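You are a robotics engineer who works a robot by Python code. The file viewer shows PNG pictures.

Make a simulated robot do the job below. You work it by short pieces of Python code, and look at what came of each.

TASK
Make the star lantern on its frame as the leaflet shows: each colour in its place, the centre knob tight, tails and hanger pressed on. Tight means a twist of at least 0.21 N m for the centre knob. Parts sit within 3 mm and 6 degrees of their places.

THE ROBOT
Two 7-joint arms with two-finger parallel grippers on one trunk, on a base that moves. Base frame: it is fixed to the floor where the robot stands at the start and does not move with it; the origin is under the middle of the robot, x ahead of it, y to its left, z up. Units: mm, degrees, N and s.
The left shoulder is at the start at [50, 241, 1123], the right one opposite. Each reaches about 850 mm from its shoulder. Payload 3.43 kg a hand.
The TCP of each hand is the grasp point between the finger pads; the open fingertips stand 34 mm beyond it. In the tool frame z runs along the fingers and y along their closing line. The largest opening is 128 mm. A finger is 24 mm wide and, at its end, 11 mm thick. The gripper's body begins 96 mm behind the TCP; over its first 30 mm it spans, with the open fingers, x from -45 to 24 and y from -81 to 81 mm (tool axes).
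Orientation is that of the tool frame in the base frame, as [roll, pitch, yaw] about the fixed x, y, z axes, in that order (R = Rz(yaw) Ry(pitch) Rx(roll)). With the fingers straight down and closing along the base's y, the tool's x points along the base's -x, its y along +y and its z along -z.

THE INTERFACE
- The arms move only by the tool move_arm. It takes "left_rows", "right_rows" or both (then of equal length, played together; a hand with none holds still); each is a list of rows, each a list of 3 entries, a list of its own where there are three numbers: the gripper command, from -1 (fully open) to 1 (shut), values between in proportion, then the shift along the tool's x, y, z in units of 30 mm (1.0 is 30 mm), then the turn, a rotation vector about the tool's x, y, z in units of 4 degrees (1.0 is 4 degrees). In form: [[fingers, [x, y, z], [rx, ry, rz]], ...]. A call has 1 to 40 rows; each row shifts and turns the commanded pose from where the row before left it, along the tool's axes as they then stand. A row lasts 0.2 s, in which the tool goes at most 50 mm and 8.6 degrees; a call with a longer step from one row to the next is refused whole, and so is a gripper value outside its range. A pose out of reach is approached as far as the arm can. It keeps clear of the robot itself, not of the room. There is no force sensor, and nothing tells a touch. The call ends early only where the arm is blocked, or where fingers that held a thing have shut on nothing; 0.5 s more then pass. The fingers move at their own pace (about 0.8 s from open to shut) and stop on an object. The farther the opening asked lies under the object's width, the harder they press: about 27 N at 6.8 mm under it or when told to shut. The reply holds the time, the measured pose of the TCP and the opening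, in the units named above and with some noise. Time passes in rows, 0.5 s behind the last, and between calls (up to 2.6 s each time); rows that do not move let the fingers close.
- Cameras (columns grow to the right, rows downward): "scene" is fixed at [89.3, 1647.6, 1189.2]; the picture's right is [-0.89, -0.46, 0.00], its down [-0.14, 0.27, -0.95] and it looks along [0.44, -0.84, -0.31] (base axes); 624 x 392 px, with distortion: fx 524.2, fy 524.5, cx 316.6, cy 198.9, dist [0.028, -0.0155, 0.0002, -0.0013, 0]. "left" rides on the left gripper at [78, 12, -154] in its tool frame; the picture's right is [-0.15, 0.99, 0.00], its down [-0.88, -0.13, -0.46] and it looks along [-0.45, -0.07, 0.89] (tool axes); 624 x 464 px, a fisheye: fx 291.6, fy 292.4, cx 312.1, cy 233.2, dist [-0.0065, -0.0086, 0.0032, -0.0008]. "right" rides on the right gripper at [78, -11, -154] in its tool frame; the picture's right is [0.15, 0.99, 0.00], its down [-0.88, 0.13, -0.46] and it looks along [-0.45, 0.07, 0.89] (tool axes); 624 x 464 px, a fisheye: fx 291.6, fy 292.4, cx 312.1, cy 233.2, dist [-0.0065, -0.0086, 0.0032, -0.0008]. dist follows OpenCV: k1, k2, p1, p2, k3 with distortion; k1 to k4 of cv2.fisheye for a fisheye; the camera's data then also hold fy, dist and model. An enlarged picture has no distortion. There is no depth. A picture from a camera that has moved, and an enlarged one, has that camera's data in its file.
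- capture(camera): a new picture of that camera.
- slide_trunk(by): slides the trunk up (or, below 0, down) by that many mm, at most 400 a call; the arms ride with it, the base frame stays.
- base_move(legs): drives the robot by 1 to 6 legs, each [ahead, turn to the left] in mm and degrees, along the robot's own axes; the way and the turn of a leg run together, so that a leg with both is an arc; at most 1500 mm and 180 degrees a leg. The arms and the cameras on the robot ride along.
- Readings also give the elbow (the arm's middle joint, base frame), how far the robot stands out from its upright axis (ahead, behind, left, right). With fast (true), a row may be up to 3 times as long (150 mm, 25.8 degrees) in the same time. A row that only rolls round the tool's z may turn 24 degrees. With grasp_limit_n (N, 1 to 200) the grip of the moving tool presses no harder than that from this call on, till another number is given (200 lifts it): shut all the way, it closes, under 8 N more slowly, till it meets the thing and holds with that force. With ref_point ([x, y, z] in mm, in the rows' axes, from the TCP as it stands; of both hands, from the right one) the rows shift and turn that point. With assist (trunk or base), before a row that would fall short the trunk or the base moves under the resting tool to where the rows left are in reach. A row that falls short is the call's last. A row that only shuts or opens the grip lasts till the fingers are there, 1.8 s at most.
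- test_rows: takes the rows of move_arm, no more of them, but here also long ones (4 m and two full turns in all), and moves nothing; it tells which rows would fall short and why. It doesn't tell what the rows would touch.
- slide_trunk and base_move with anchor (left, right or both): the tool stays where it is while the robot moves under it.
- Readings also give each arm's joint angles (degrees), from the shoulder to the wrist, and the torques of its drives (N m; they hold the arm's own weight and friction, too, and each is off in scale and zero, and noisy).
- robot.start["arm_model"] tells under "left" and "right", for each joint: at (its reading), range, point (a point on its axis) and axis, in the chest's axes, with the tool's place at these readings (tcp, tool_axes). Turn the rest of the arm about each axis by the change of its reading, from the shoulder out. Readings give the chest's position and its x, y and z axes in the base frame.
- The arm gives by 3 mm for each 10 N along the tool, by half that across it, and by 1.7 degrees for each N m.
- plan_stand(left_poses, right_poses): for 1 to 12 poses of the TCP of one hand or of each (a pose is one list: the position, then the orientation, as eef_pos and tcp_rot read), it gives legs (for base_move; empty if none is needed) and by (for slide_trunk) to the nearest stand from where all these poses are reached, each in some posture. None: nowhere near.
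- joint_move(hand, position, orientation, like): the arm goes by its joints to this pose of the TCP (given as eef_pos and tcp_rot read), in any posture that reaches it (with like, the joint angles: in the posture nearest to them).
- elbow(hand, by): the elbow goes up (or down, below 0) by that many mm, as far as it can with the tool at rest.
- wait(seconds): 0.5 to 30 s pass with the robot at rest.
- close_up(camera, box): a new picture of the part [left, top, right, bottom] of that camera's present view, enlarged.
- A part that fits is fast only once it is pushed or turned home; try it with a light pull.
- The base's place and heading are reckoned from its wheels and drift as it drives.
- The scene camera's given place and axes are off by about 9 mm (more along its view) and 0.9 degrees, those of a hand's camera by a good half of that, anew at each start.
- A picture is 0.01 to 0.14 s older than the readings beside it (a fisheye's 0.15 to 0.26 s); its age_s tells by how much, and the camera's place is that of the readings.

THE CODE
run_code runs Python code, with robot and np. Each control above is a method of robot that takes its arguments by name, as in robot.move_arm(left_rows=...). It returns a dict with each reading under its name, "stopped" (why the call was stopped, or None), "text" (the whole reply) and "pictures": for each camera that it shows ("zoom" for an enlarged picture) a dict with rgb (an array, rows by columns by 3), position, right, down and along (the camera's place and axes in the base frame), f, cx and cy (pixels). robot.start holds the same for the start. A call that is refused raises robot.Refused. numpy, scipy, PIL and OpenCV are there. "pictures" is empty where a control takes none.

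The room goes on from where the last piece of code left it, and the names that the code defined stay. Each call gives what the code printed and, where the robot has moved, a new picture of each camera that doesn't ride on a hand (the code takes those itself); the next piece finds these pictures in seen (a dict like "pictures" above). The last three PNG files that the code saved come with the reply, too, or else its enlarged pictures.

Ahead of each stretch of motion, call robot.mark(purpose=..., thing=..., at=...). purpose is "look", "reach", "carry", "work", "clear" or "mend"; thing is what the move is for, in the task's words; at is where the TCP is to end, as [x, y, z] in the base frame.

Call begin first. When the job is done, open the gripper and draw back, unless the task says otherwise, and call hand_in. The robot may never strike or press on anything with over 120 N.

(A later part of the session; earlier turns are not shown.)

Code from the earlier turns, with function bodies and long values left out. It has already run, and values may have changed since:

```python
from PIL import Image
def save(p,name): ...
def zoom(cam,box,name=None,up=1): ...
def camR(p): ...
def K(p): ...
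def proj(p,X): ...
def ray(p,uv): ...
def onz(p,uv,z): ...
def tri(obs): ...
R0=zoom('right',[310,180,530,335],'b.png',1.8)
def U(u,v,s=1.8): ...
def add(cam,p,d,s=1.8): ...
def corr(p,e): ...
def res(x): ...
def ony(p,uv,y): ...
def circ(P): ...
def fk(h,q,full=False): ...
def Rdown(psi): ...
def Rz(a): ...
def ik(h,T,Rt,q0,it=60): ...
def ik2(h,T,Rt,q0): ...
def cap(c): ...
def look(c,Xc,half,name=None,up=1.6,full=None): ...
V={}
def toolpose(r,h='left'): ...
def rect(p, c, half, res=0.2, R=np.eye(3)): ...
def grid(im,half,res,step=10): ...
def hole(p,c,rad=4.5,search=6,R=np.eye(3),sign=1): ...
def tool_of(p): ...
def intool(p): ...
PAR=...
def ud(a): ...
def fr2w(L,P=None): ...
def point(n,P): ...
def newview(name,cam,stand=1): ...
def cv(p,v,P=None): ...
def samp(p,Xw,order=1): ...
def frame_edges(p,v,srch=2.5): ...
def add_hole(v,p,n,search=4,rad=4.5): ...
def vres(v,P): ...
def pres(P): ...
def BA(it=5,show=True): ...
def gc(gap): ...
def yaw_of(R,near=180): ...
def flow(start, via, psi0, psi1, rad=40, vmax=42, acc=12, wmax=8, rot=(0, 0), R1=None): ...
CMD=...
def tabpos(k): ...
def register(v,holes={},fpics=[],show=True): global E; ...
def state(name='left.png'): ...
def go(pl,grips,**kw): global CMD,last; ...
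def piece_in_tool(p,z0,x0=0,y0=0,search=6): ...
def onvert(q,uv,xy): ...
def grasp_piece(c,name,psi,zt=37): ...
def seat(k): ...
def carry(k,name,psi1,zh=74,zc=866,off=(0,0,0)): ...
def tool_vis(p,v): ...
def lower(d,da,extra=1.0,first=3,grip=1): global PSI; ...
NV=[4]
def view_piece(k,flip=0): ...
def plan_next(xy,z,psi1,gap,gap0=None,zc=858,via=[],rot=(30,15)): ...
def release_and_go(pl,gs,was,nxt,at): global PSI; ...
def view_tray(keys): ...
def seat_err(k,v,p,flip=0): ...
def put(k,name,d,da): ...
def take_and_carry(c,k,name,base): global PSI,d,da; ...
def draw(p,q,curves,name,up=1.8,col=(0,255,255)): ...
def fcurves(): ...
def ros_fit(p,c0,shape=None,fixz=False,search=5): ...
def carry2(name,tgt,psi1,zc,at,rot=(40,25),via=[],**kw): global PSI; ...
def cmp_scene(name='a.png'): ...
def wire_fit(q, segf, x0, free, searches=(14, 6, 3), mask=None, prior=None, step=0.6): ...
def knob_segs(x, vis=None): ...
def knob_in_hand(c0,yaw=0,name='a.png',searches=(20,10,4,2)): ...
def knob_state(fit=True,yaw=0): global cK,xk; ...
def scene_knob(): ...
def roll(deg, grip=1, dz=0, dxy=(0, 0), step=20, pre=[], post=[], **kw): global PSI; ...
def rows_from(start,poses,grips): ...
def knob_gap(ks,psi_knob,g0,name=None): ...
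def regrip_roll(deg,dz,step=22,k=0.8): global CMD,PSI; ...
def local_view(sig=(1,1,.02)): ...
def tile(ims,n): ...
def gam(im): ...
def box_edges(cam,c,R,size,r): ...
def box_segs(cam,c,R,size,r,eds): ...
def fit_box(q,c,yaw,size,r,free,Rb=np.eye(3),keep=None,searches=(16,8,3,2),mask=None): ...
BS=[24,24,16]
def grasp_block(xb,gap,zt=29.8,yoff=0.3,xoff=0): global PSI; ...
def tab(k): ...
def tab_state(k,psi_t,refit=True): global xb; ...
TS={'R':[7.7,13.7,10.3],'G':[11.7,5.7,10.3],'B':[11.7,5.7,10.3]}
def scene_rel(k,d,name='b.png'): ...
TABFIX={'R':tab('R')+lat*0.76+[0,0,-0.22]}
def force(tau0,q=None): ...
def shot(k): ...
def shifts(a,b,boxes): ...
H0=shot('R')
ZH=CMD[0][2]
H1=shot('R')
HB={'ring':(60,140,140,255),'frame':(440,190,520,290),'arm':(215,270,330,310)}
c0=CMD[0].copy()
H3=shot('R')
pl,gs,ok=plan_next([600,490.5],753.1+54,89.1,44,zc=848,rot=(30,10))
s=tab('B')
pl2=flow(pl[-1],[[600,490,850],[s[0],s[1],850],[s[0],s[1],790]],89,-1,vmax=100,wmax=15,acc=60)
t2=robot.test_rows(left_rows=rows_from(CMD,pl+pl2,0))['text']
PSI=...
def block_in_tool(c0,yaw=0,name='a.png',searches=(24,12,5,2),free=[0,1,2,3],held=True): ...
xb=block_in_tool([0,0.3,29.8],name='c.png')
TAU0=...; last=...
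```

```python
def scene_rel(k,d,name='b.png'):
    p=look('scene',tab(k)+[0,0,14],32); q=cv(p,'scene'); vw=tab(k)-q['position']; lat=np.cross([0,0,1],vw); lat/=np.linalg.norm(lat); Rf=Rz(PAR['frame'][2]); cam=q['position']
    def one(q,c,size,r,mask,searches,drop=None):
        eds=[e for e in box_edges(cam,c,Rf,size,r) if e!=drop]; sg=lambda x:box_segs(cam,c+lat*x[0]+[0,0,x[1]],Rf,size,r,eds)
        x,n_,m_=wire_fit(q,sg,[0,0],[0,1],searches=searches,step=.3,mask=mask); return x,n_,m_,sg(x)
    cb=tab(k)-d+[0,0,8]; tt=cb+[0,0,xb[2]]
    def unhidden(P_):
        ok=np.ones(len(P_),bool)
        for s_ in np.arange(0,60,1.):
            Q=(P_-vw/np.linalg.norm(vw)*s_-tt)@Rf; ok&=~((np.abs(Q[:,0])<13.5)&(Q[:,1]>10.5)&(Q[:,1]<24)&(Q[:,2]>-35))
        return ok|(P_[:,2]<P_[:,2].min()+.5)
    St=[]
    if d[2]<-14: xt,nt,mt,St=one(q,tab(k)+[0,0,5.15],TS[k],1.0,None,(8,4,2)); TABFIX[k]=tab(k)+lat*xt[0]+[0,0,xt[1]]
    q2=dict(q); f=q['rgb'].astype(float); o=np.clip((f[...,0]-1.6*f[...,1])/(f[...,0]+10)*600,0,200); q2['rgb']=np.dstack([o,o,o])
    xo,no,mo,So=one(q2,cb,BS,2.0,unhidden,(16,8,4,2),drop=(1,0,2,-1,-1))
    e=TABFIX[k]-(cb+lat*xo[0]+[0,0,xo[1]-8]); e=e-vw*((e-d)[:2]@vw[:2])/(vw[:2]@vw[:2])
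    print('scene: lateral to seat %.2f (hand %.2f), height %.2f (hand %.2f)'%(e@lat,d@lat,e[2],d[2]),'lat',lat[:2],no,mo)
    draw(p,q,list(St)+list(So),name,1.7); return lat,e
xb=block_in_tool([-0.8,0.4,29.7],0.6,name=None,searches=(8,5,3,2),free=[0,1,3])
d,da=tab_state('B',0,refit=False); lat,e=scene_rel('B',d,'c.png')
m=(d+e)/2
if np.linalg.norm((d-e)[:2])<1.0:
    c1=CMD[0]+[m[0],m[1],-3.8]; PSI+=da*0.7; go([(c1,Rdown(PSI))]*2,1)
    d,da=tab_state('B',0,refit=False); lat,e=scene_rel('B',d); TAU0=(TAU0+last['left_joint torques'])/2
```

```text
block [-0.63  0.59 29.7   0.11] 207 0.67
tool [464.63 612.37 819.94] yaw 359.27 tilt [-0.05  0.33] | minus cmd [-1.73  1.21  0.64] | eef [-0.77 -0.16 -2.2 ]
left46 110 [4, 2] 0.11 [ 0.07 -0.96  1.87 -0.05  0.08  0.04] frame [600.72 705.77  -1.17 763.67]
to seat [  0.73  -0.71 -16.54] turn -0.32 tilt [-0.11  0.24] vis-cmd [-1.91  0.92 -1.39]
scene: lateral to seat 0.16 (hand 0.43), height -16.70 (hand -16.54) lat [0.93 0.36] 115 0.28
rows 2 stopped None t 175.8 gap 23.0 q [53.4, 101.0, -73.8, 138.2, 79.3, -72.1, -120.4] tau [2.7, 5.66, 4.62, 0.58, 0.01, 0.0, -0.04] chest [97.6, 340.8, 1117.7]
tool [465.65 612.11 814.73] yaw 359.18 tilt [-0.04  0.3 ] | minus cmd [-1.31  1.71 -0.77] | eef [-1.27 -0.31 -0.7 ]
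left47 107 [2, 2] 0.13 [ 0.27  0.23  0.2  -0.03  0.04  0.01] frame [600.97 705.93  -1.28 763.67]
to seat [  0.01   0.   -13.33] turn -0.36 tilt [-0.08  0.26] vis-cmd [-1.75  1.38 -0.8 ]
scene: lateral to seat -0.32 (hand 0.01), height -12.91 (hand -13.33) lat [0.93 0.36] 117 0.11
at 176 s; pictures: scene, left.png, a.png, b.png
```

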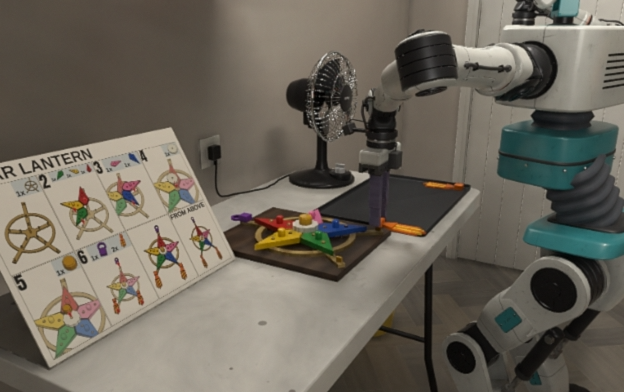

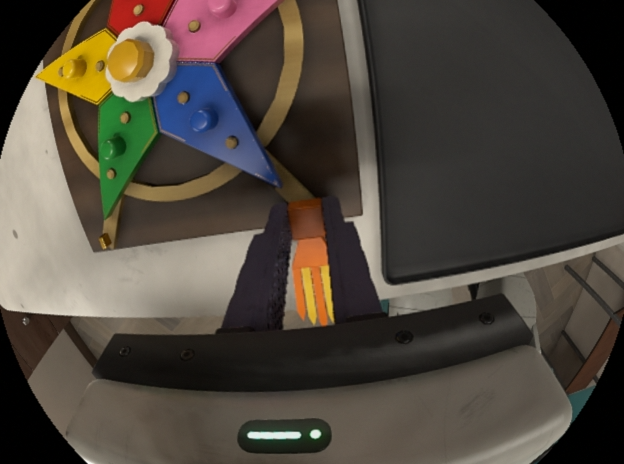

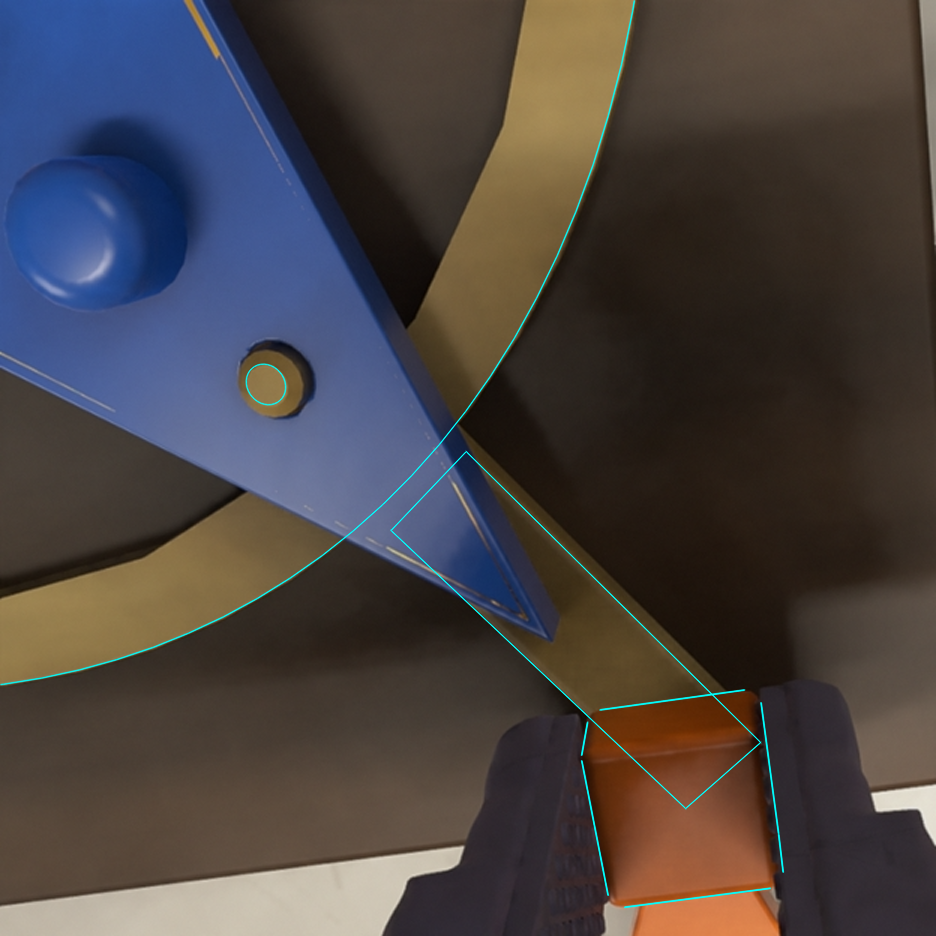

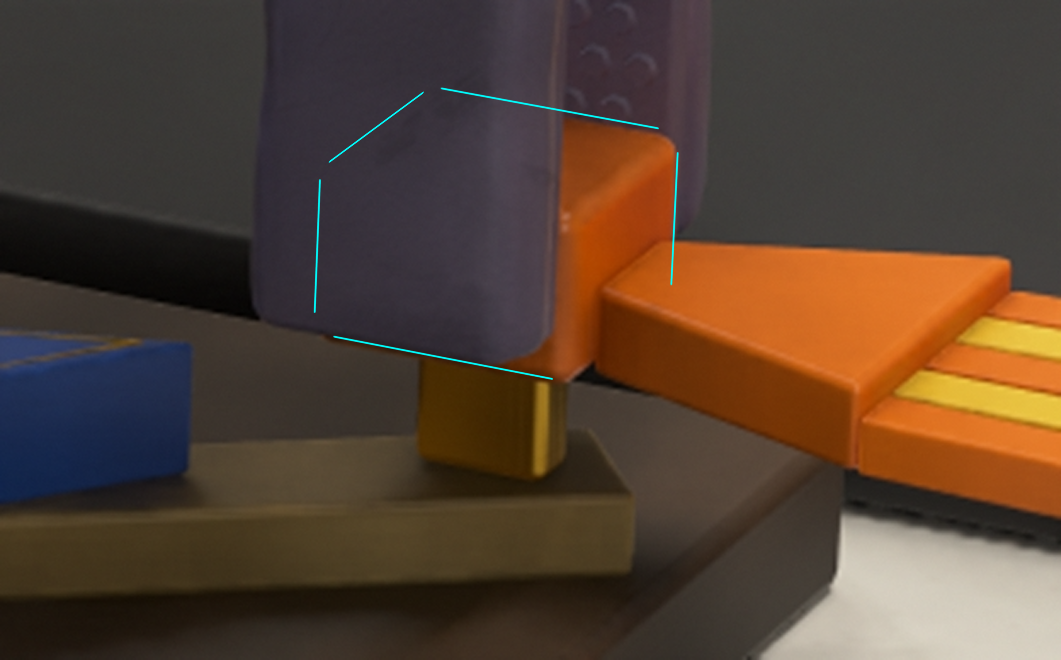

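```python
def slide_and_press(k,name,psi_t,m):
    global ZH,H0,H1,d,e,da
    robot.mark(purpose='work',thing=name,at=(CMD[0]+m).tolist())
    c0=CMD[0]+[m[0],m[1],0]; go([(c0+[0,0,z],Rdown(PSI)) for z in(-1.2,-4,-7,-10,m[2]+0.5)],1); F=force(TAU0)*1000; print('F',F)
    d,da=tab_state(k,psi_t,refit=False); lat,e=scene_rel(k,d); ZH=CMD[0][2]; H0=shot(k)
    if e[2]>-3 and F[2]>-10:
        c0=CMD[0].copy(); go([(c0+[0,0,z],Rdown(PSI)) for z in(-3,-5.5,-7.0,-7.0)],1); print('F',force(TAU0)*1000)
        d,da=tab_state(k,psi_t,refit=False); lat,e=scene_rel(k,d); H1=shot(k); Image.fromarray(np.hstack([H0['rgb'],H1['rgb']])).save('c.png')
slide_and_press('B','first tail',0,(d+e)/2)
```

```text
rows 5 stopped None t 177.1 gap 22.9 q [52.1, 100.0, -75.0, 137.5, 77.2, -70.6, -119.7] tau [3.29, 6.8, 4.78, 1.06, 0.16, -0.1, -0.02] chest [97.6, 340.8, 1117.7]
F [-0.58  0.01  2.09]
tool [466.7  611.1  803.52] yaw 359.24 tilt [-0.21  0.18] | minus cmd [-0.12  0.75  0.64] | eef [ 0.18 -0.35 -0.18]
left48 105 [0, 2] 0.13 [-0.01  0.91 -0.4   0.02 -0.02 -0.03] frame [601.42 705.85  -1.22 763.67]
to seat [-0.29  0.33 -2.9 ] turn -0.36 tilt [-0.19  0.2 ] vis-cmd [-0.68  0.92  1.39]
scene: lateral to seat -0.24 (hand -0.16), height -1.07 (hand -2.90) lat [0.93 0.36] 116 0.31
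rows 4 stopped None t 178.0 gap 22.9 q [51.8, 99.9, -75.2, 137.4, 76.7, -70.2, -119.6] tau [0.11, 3.75, 1.43, -0.31, -0.2, 0.47, 0.04] chest [95.7, 338.4, 1117.5]
F [  1.71  -1.18 -18.09]
tool [465.16 611.2  801.66] yaw 359.21 tilt [-0.    0.23] | minus cmd [-1.66  0.85  5.78] | eef [-0.12 -0.35  6.12]
left49 103 [0, 2] 0.13 [-0.1  -0.15 -0.17  0.   -0.    0.  ] frame [601.26 705.8   -1.2  763.67]
to seat [ 0.19  0.21 -0.37] turn -0.29 tilt [0.   0.23] vis-cmd [-1.43  0.93  5.85]
scene: lateral to seat 0.02 (hand 0.25), height -0.01 (hand -0.37) lat [0.93 0.36] 113 0.32
at 178 s; pictures: scene, a.png, b.png, c.png
```

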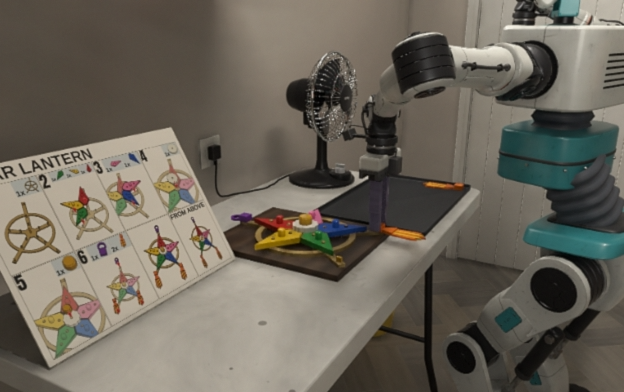

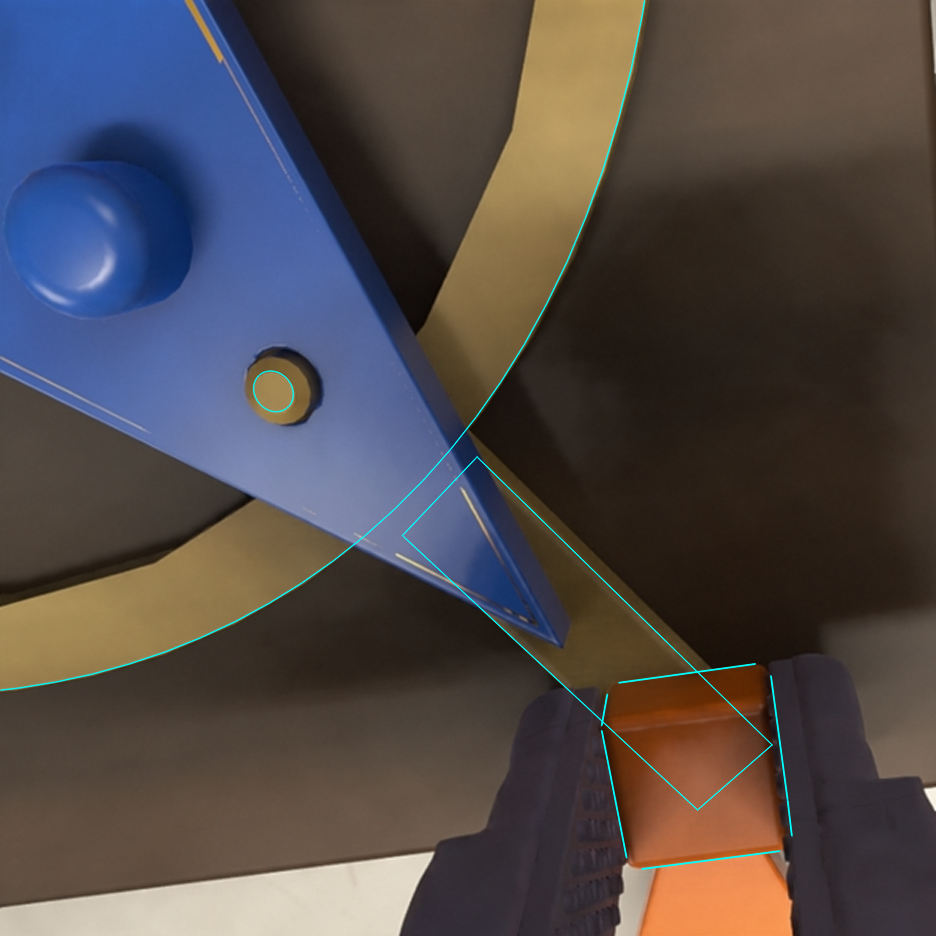

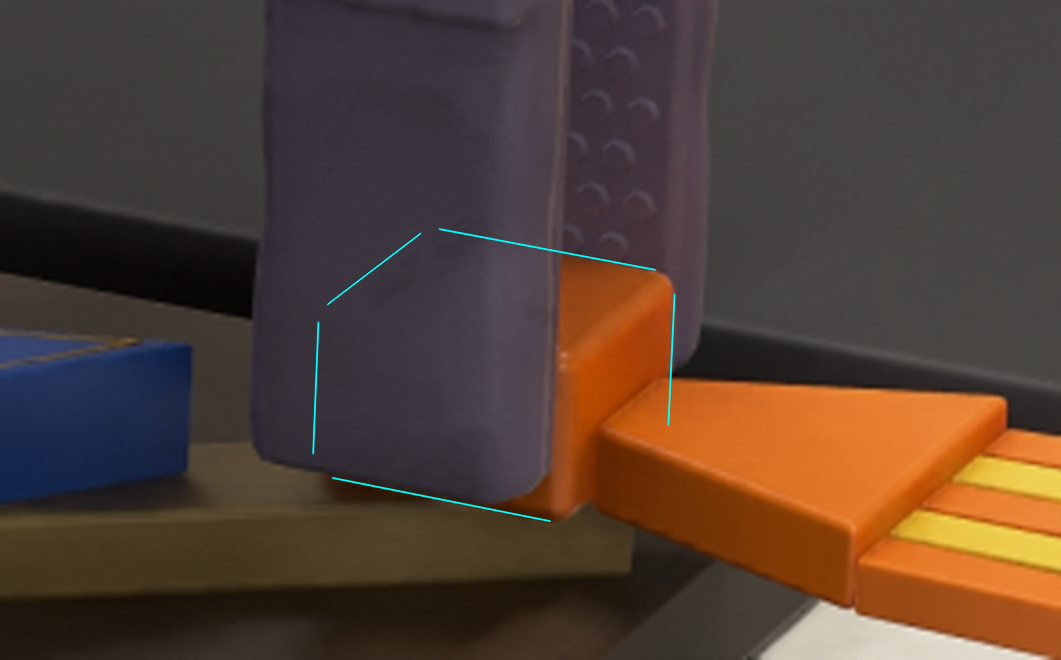

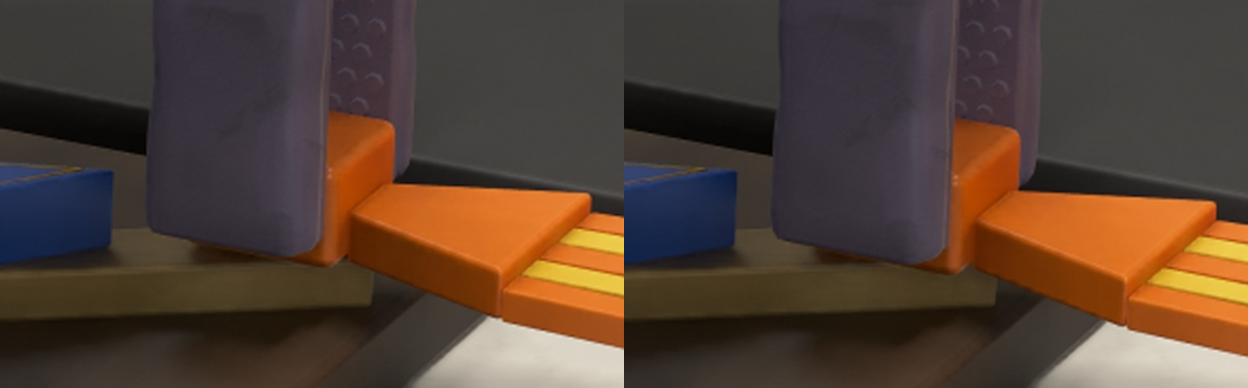

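```python
HB={'tail':(480,180,600,335),'frame':(40,155,135,255)}
c0=CMD[0].copy(); go([(np.r_[c0[:2],ZH+z],Rdown(PSI)) for z in(-2.5,0.5,2.5,2.5)],1); print('F',force(TAU0)*1000)
H2=shot('B'); s_=shifts(H1,H2,HB); Image.fromarray(np.hstack([H1['rgb'],H2['rgb']])).save('b.png')
ims=[]
for v_ in ['left6','left12','right1']: ims.append(grid(rect(cv(V[v_]['t2'],v_),[395.3,134.6,755],36,0.14)[0],36,0.14,5))
ims.append(grid(rect(cv(R0,'right0'),[395.3,134.6,755],36,0.14)[0],36,0.14,5))
Image.fromarray((255*(tile(ims,2)/255.)**0.55).astype(np.uint8)).save('a.png')
```

```text
rows 4 stopped None t 178.9 gap 22.9 q [52.0, 100.4, -74.7, 137.5, 77.8, -70.4, -120.1] tau [3.78, 7.04, 5.02, 0.73, 0.05, -0.06, -0.04] chest [97.2, 340.3, 1118.4]
F [-0.08  0.14  2.86]
right/up mm {'tail': (0.38, 2.42, 0.95), 'frame': (0.07, 1.73, 0.82)}
at 179 s; pictures: scene, b.png, a.png
```

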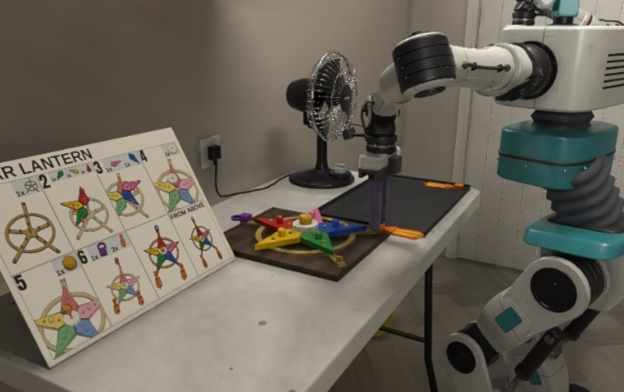

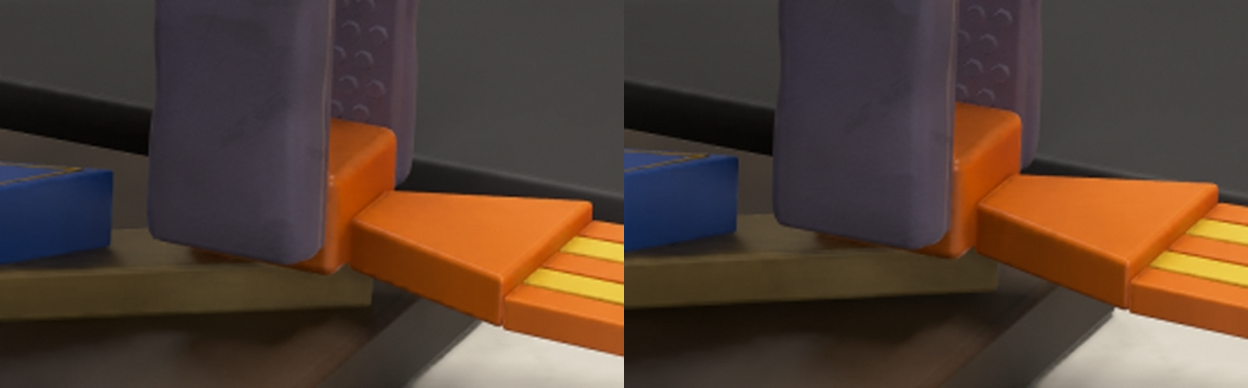

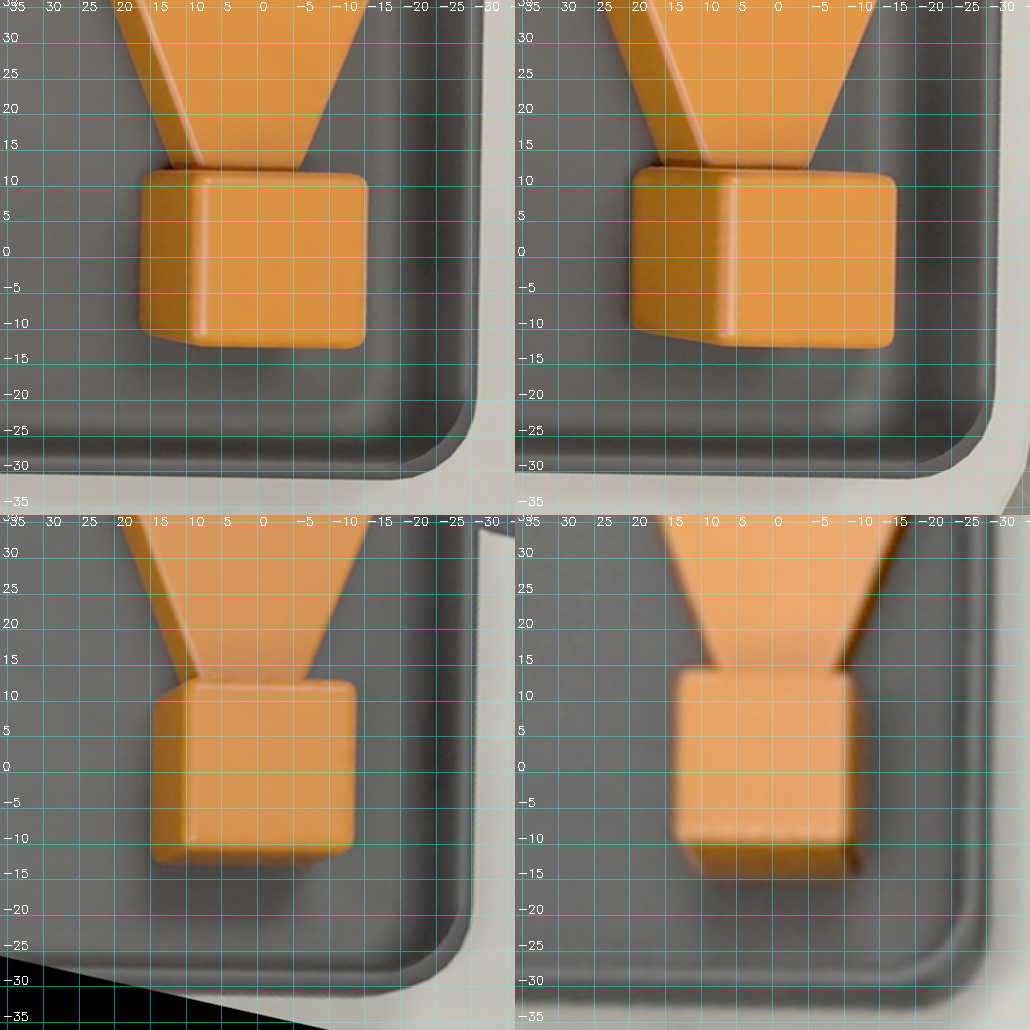

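```python
go([(np.r_[c0[:2],ZH+z],Rdown(PSI)) for z in(0.5,-1.3)],1); print('F',force(TAU0)*1000); shifts(H1,shot('B'),HB)
pl,gs,ok=plan_next([396.5,135.5],753.1+48,-0.8,31,gap0=40,zc=845,rot=(30,10)); gs[4]=gs[3]
s=tab('G'); pl2=flow(pl[-1],[[396,135,850],[520,520,850],[s[0],s[1],850],[s[0],s[1],790]],-0.8,179,vmax=100,wmax=15,acc=60); t2=robot.test_rows(left_rows=rows_from(CMD,pl+pl2,0))['text']; print(t2)
if ok and t2.startswith('every'):
    release_and_go(pl+pl[-1:],gs+gs[-1:],'first tail','second tail',[395,136,784]); PSI=-0.8
    t,R=state(); c=R.T@(np.array([395.4,134.6,753.1])-t); print(c); H4=shot('B'); save(H4,'b.png')
    def tail_in_tool(c0,held,name='a.png',searches=(24,12,5,2),free=[0,1,2,3]):
        t,R=tool_of(cap('left')); p=look('left',t+R@np.array(c0,float),34); q=intool(p)
        keep=lambda e:not(e[0]==1 and e[3]==1) and not(held and e[0]==0 and e[3]==1)
        x,n_,m_,S=fit_box(q,c0,0,BS,2.0,[0,1],searches=searches[:2],keep=keep)
        x,n_,m_,S=fit_box(q,x[:3],0,BS,2.0,free,searches=searches[1:],keep=keep); print('block',x[:4],n_,m_); draw(p,q,S,name,1.5); return x[:4],p
    xb,pT=tail_in_tool(c,False)
```

```text
rows 2 stopped None t 179.5 gap 22.9 q [51.7, 100.0, -74.9, 137.5, 76.8, -70.3, -119.5] tau [3.22, 6.35, 4.74, 1.12, 0.05, -0.12, 0.01] chest [97.1, 340.2, 1118.5]
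F [-0.29  0.2   1.42]
right/up mm {'tail': (-0.38, 0.16, 0.99), 'frame': (-0.44, 0.06, 0.99)}
18 every row is in reach
every row is in reach
rows 1 stopped None t 180.2 gap 39.7 q [51.7, 100.0, -74.9, 137.5, 76.8, -70.3, -119.5] tau [3.35, 5.92, 4.67, 0.61, 0.08, -0.08, -0.02] chest [97.1, 340.2, 1118.5]
rows 18 stopped None t 184.0 gap 30.9 q [71.4, -1.3, -87.0, 92.1, 71.6, -94.0, -68.0] tau [11.18, -1.73, 6.32, 1.92, -0.03, 0.02, 0.0] chest [98.0, 340.1, 1119.3]
tool [395.64 138.24 799.86] yaw 359.14 tilt [-0.09  0.18] | minus cmd [-0.86  2.74 -1.24] | eef [-0.6  1.8 -1. ]
[-0.12  3.78 46.75]
block [-0.7   3.66 49.94  0.36] 210 0.16
at 184 s; pictures: scene, left.png, b.png, a.png
```

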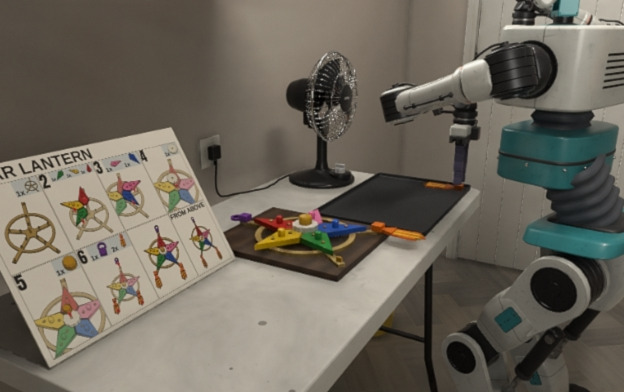

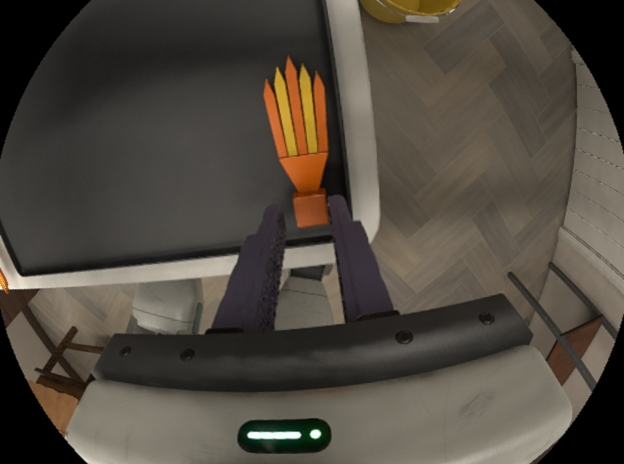

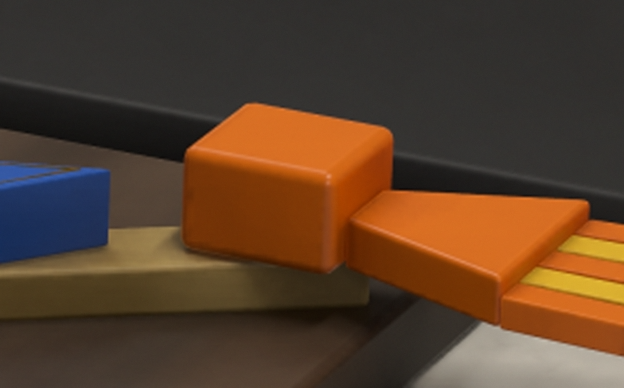

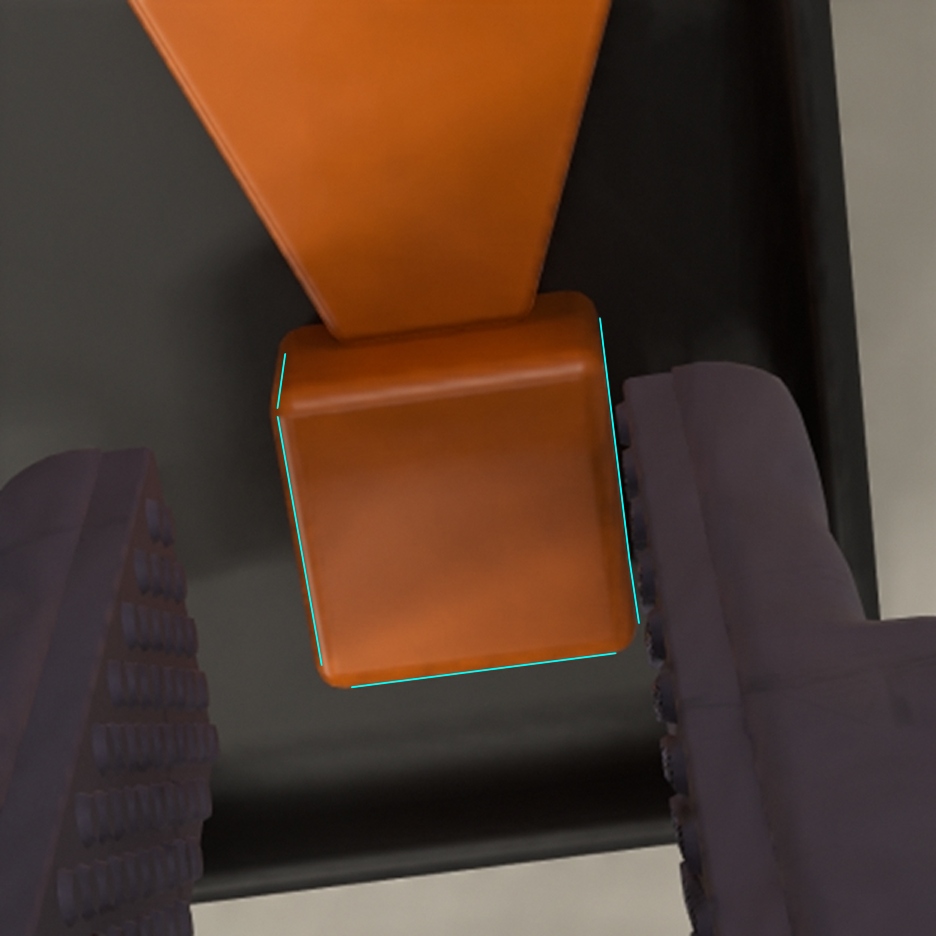

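```python
def orange(q):
    q2=dict(q); f=q['rgb'].astype(float); o=np.clip((f[...,0]-1.25*f[...,1])*3,0,110); q2['rgb']=np.dstack([o,o,o])+60; return q2
def tail_in_tool(c0,held,name='a.png',searches=(24,12,5,2),free=[0,1,3]):
    t,R=tool_of(cap('left')); p=look('left',t+R@np.array(c0,float),34); q=orange(intool(p))
    keep=lambda e:not(e[0]==1 and e[3]==1) and not(held and e[0]==0 and e[3]==1)
    x,n_,m_,S=fit_box(q,c0,0,BS,2.0,[0,1],searches=searches[:2],keep=keep)
    x,n_,m_,S=fit_box(q,x[:3],0,BS,2.0,free,searches=searches[1:],keep=keep); print('block',x[:4],n_,m_); draw(p,q,S,name,1.5); return x[:4],p
tail_in_tool([0,3.6,47.2],False,free=[0,1,2,3]); xb,pT=tail_in_tool([0,3.6,47.2],False)
sh=CMD[1]@np.array([xb[0],xb[1]-2.05,0]); c0=CMD[0]+sh; dz=47.2-30.8; print(sh)
go([(c0+[0,0,z],CMD[1]) for z in(-2.5,-8,-13,-dz)],gc(31)); t,R=state(); xb,pT=tail_in_tool([0,2,30.8],False,'c.png')
if abs(t[2]-CMD[0][2])<2.5 and abs(xb[0])<1.5:
    c1=CMD[0]+CMD[1]@[0,0.8,0]; go([CMD,(c1,CMD[1])],1); xb,pT=tail_in_tool([0,.4,30.8],True); look('scene',[400,135,755],40,'b.png',1.4)
```

```text
block [ 0.63  3.52 46.87  0.4 ] 210 0.14
block [ 0.48  3.49 47.2   0.27] 210 0.09
[ 0.46 -1.45  0.  ]
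rows 4 stopped None t 185.3 gap 30.9 q [70.0, -1.6, -88.3, 90.5, 70.1, -92.3, -68.9] tau [11.27, -2.34, 6.2, 2.02, 0.01, 0.0, 0.0] chest [98.0, 340.1, 1119.3]
tool [396.28 135.68 782.84] yaw 359.27 tilt [-0.03  0.03] | minus cmd [-0.68  1.63 -1.86] | eef [-0.26  0.45 -0.9 ]
block [-1.19  1.08 30.8   0.37] 208 0.17
rows 2 stopped None t 186.4 gap 23.1 q [70.1, -1.7, -88.2, 90.2, 70.2, -92.3, -69.1] tau [11.69, -2.86, 6.25, 1.52, 0.02, -0.04, -0.03] chest [98.0, 340.1, 1119.3]
block [-0.79  0.47 30.8  -0.66] 136 0.23
at 186 s; pictures: scene, c.png, a.png, b.png
```

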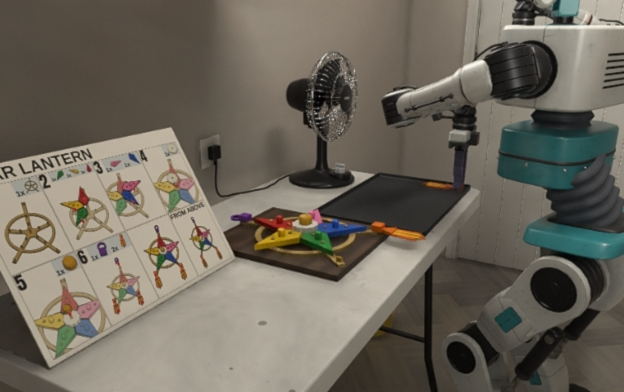

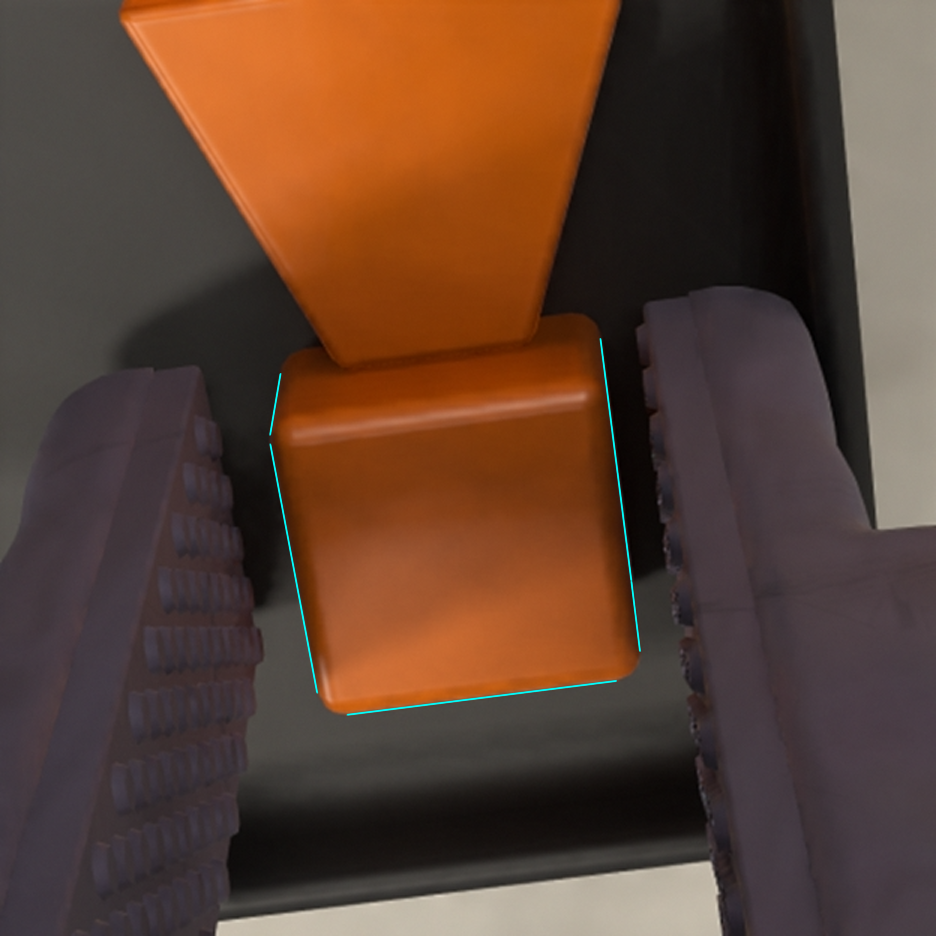

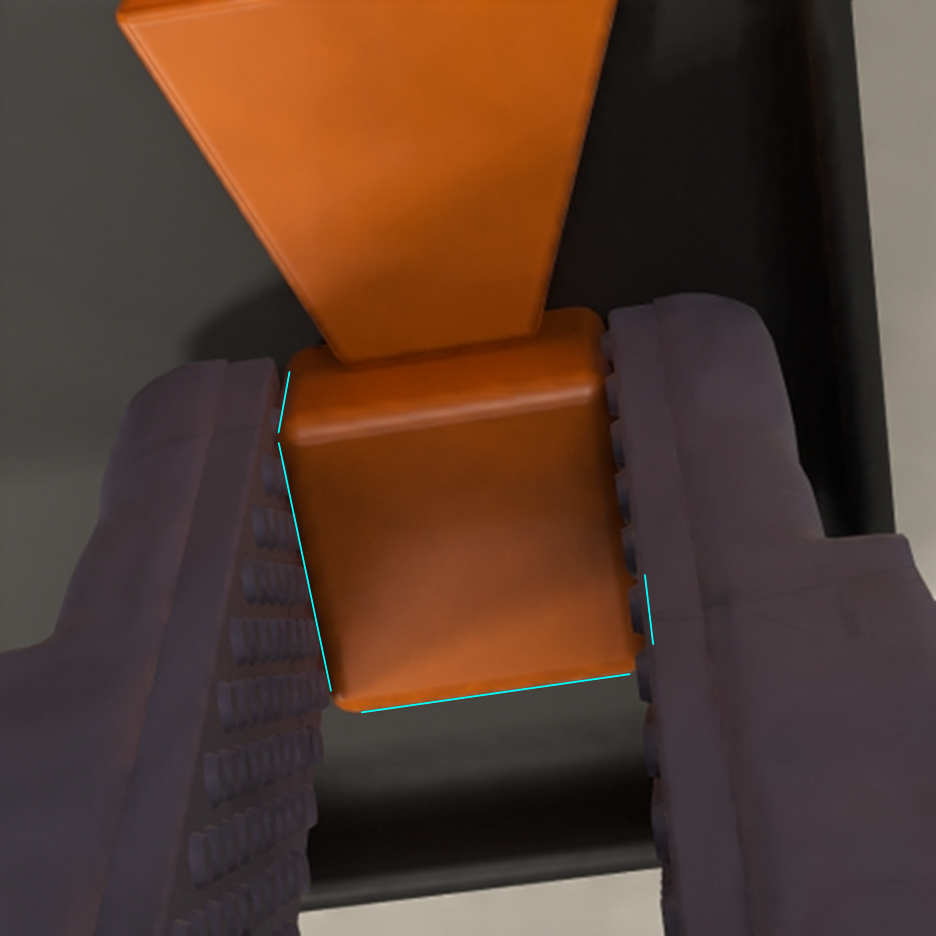

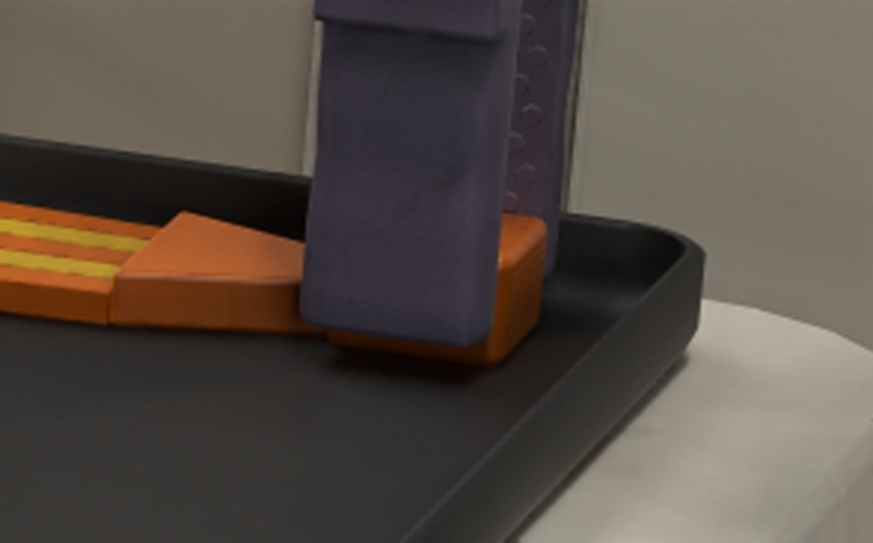

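```python
xb[3]=-0.3
psi=180+PAR['frame'][2]+xb[3]; tgt=tab('G')-Rdown(psi)@[xb[0],xb[1],0]+[0.8,-1.2,10.3+xb[2]+8+6.5]
if carry2('second tail',tgt,psi,850,tab('G')+[0,0,39],rot=(45,25),via=[[505,520,850]]):
    last=robot.wait(seconds=0.5); xb,pT=tail_in_tool(xb[:3],True,'c.png',searches=(8,5,3,2)); d,da=tab_state('G',180,refit=False); lat,e=scene_rel('G',d); TAU0=np.array(last['left_joint torques'])
    draw(V['left%d'%NV[0]]['f2'],cv(V['left%d'%NV[0]]['f2'],'left%d'%NV[0]),fcurves(),'c.png')
```

```text
28 every row is in reach
rows 28 stopped None t 192.3 gap 23.1 q [62.0, 121.4, -88.5, 116.0, 93.1, -63.6, 13.0] tau [-0.46, 6.56, 5.72, -0.58, -0.01, -0.05, 0.0] chest [98.1, 340.1, 1119.7]
block [-0.82  0.52 30.8  -0.36] 132 0.29
tool [470.06 804.01 819.65] yaw 178.26 tilt [0.02 0.32] | minus cmd [ 1.03 -0.51  0.38] | eef [ 1.56  0.18 -0.47]
left50 17 [0, 2] 0.11 [ 0.13 -0.28  0.19  0.03  0.02  0.  ] frame [601.36 705.68  -1.33 763.67]
to seat [ -1.33   1.38 -16.85] turn 0.04 tilt [-0.01  0.35] vis-cmd [ 0.83 -0.28  0.05]
scene: lateral to seat -0.75 (hand -0.61), height -16.42 (hand -16.85) lat [0.9  0.43] 79 0.27
at 193 s; pictures: scene, a.png, b.png, c.png
```

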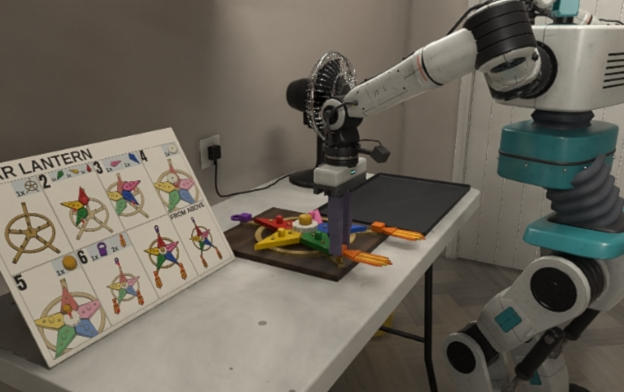

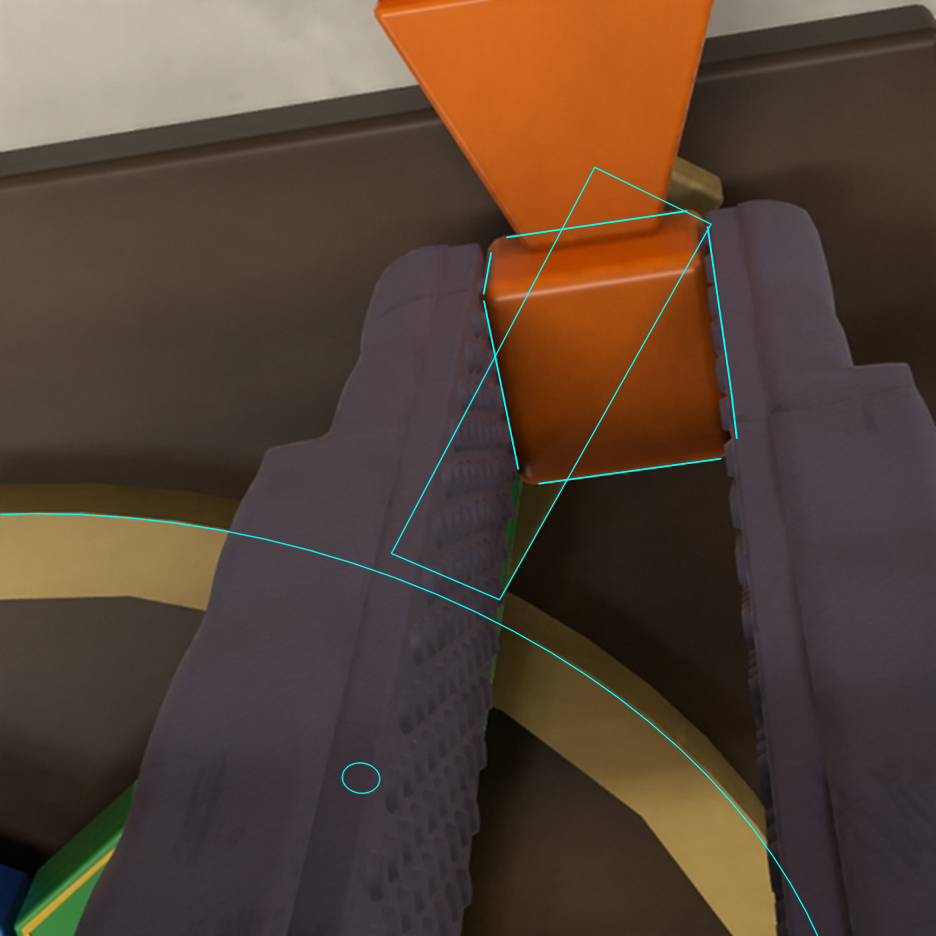

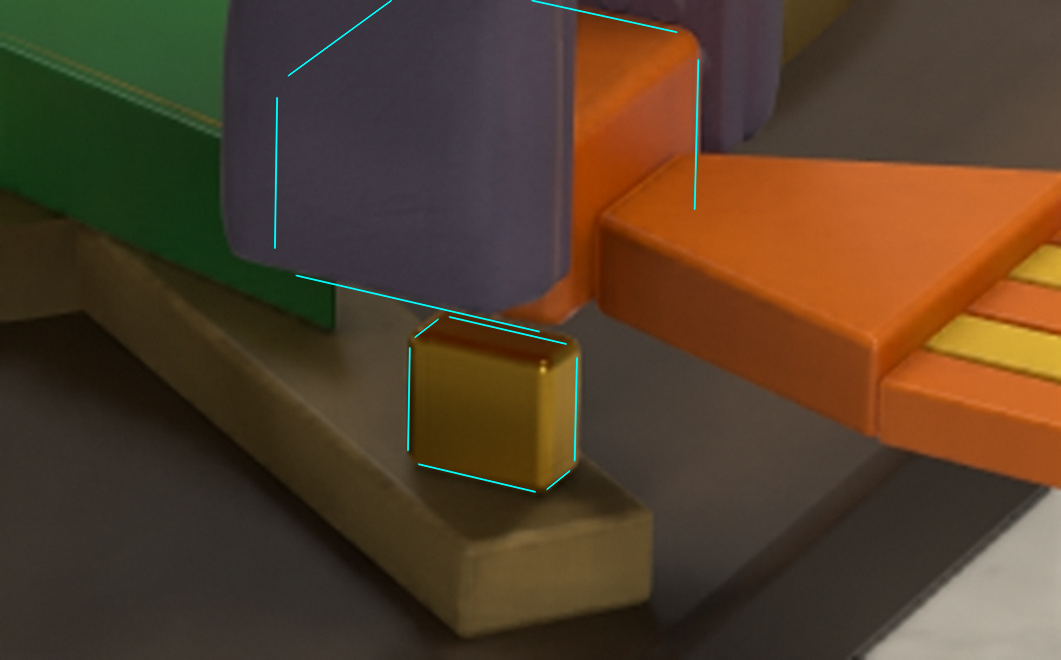

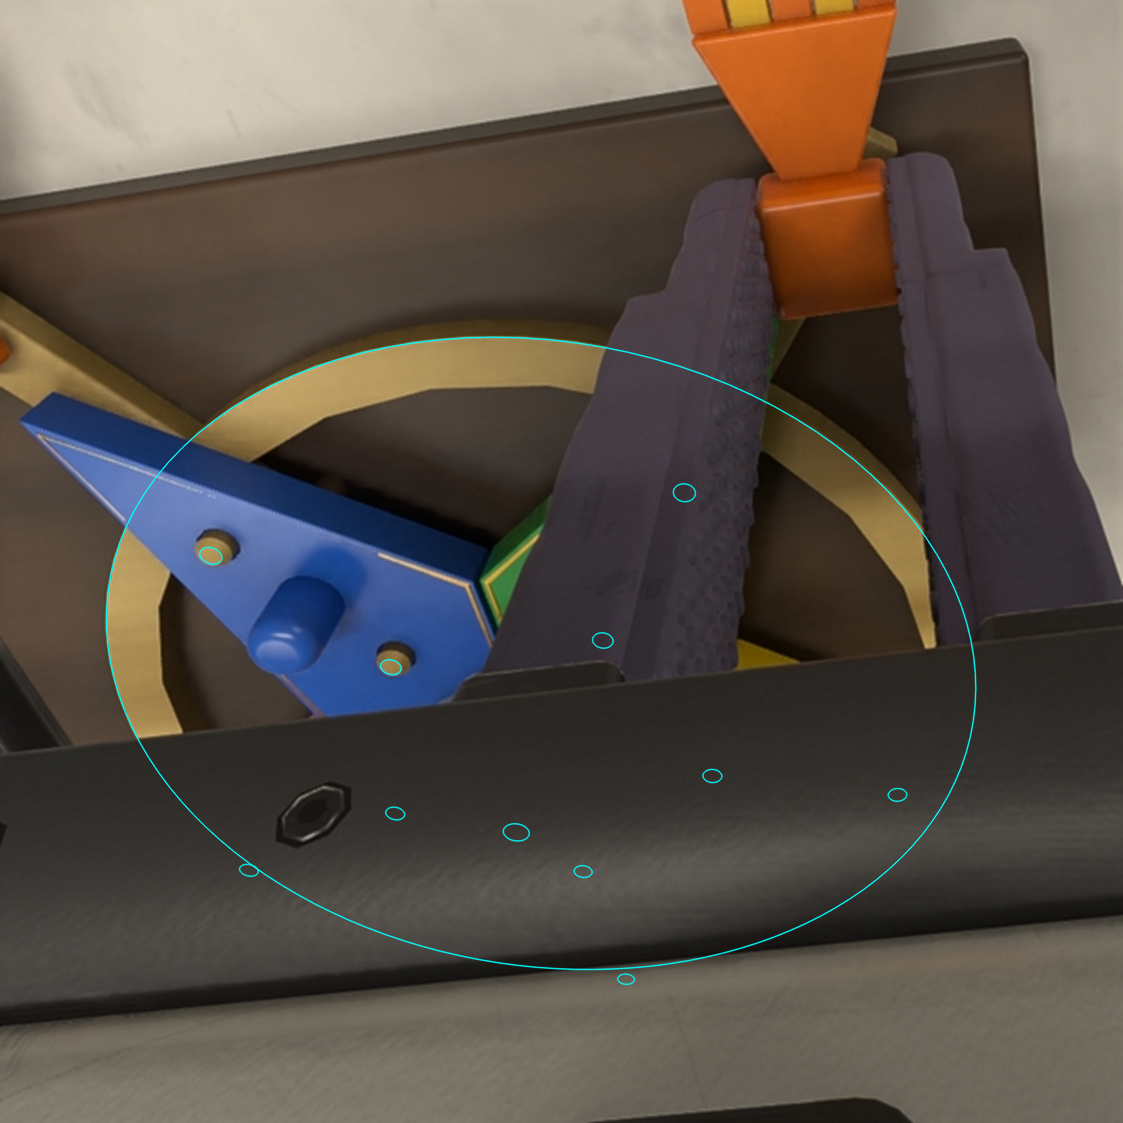

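```python
def g_state():
    t,R=state(); f1=look('left',fr2w(ud(144)*135),55); q=corr(f1,PAR['E_left']); qi=intool(f1); R=camR(q)@camR(qi).T; t=q['position']-R@qi['position']
    u_,w_=ud(144),ud(54); dn=np.array([0,0,-8.])
    S=[[u_*176+w_*0,u_*176+w_*7.5],[u_*176+w_*1.5+dn,u_*176+w_*7.5+dn],[u_*120+w_*7.9,u_*134+w_*7.9]]
    for a in list(np.arange(118,139,3.))+list(np.arange(164,180,3.)): S+=[[ud(a)*112,ud(a+3)*112],[ud(a)*112+dn,ud(a+3)*112+dn]]
    S=fr2w(np.array(S)); sg=lambda x:S+x
    x,n_,m_=wire_fit(q,sg,[0,0,0],[0,1],searches=(10,6,3,2),step=.3); print('shift',x,n_,m_)
    d=tab('G')+x-(t+R@(xb[:3]+[0,0,8])); print('to seat',d); draw(f1,q,sg(x),'a.png',1.7); return d
d=g_state(); lat,e=scene_rel('G',d); print(e)
```

```text
tool [470.06 804.01 819.65] yaw 178.26 tilt [0.02 0.32] | minus cmd [ 1.03 -0.51  0.38] | eef [ 1.56  0.18 -0.47]
shift [0.16 0.08 0.  ] 535 0.44
to seat [ -1.38   1.71 -17.19]
scene: lateral to seat -0.74 (hand -0.52), height -16.27 (hand -17.19) lat [0.9  0.43] 84 0.29
[ -1.59   1.62 -16.27]
at 193 s; pictures: left.png, a.png, b.png
```

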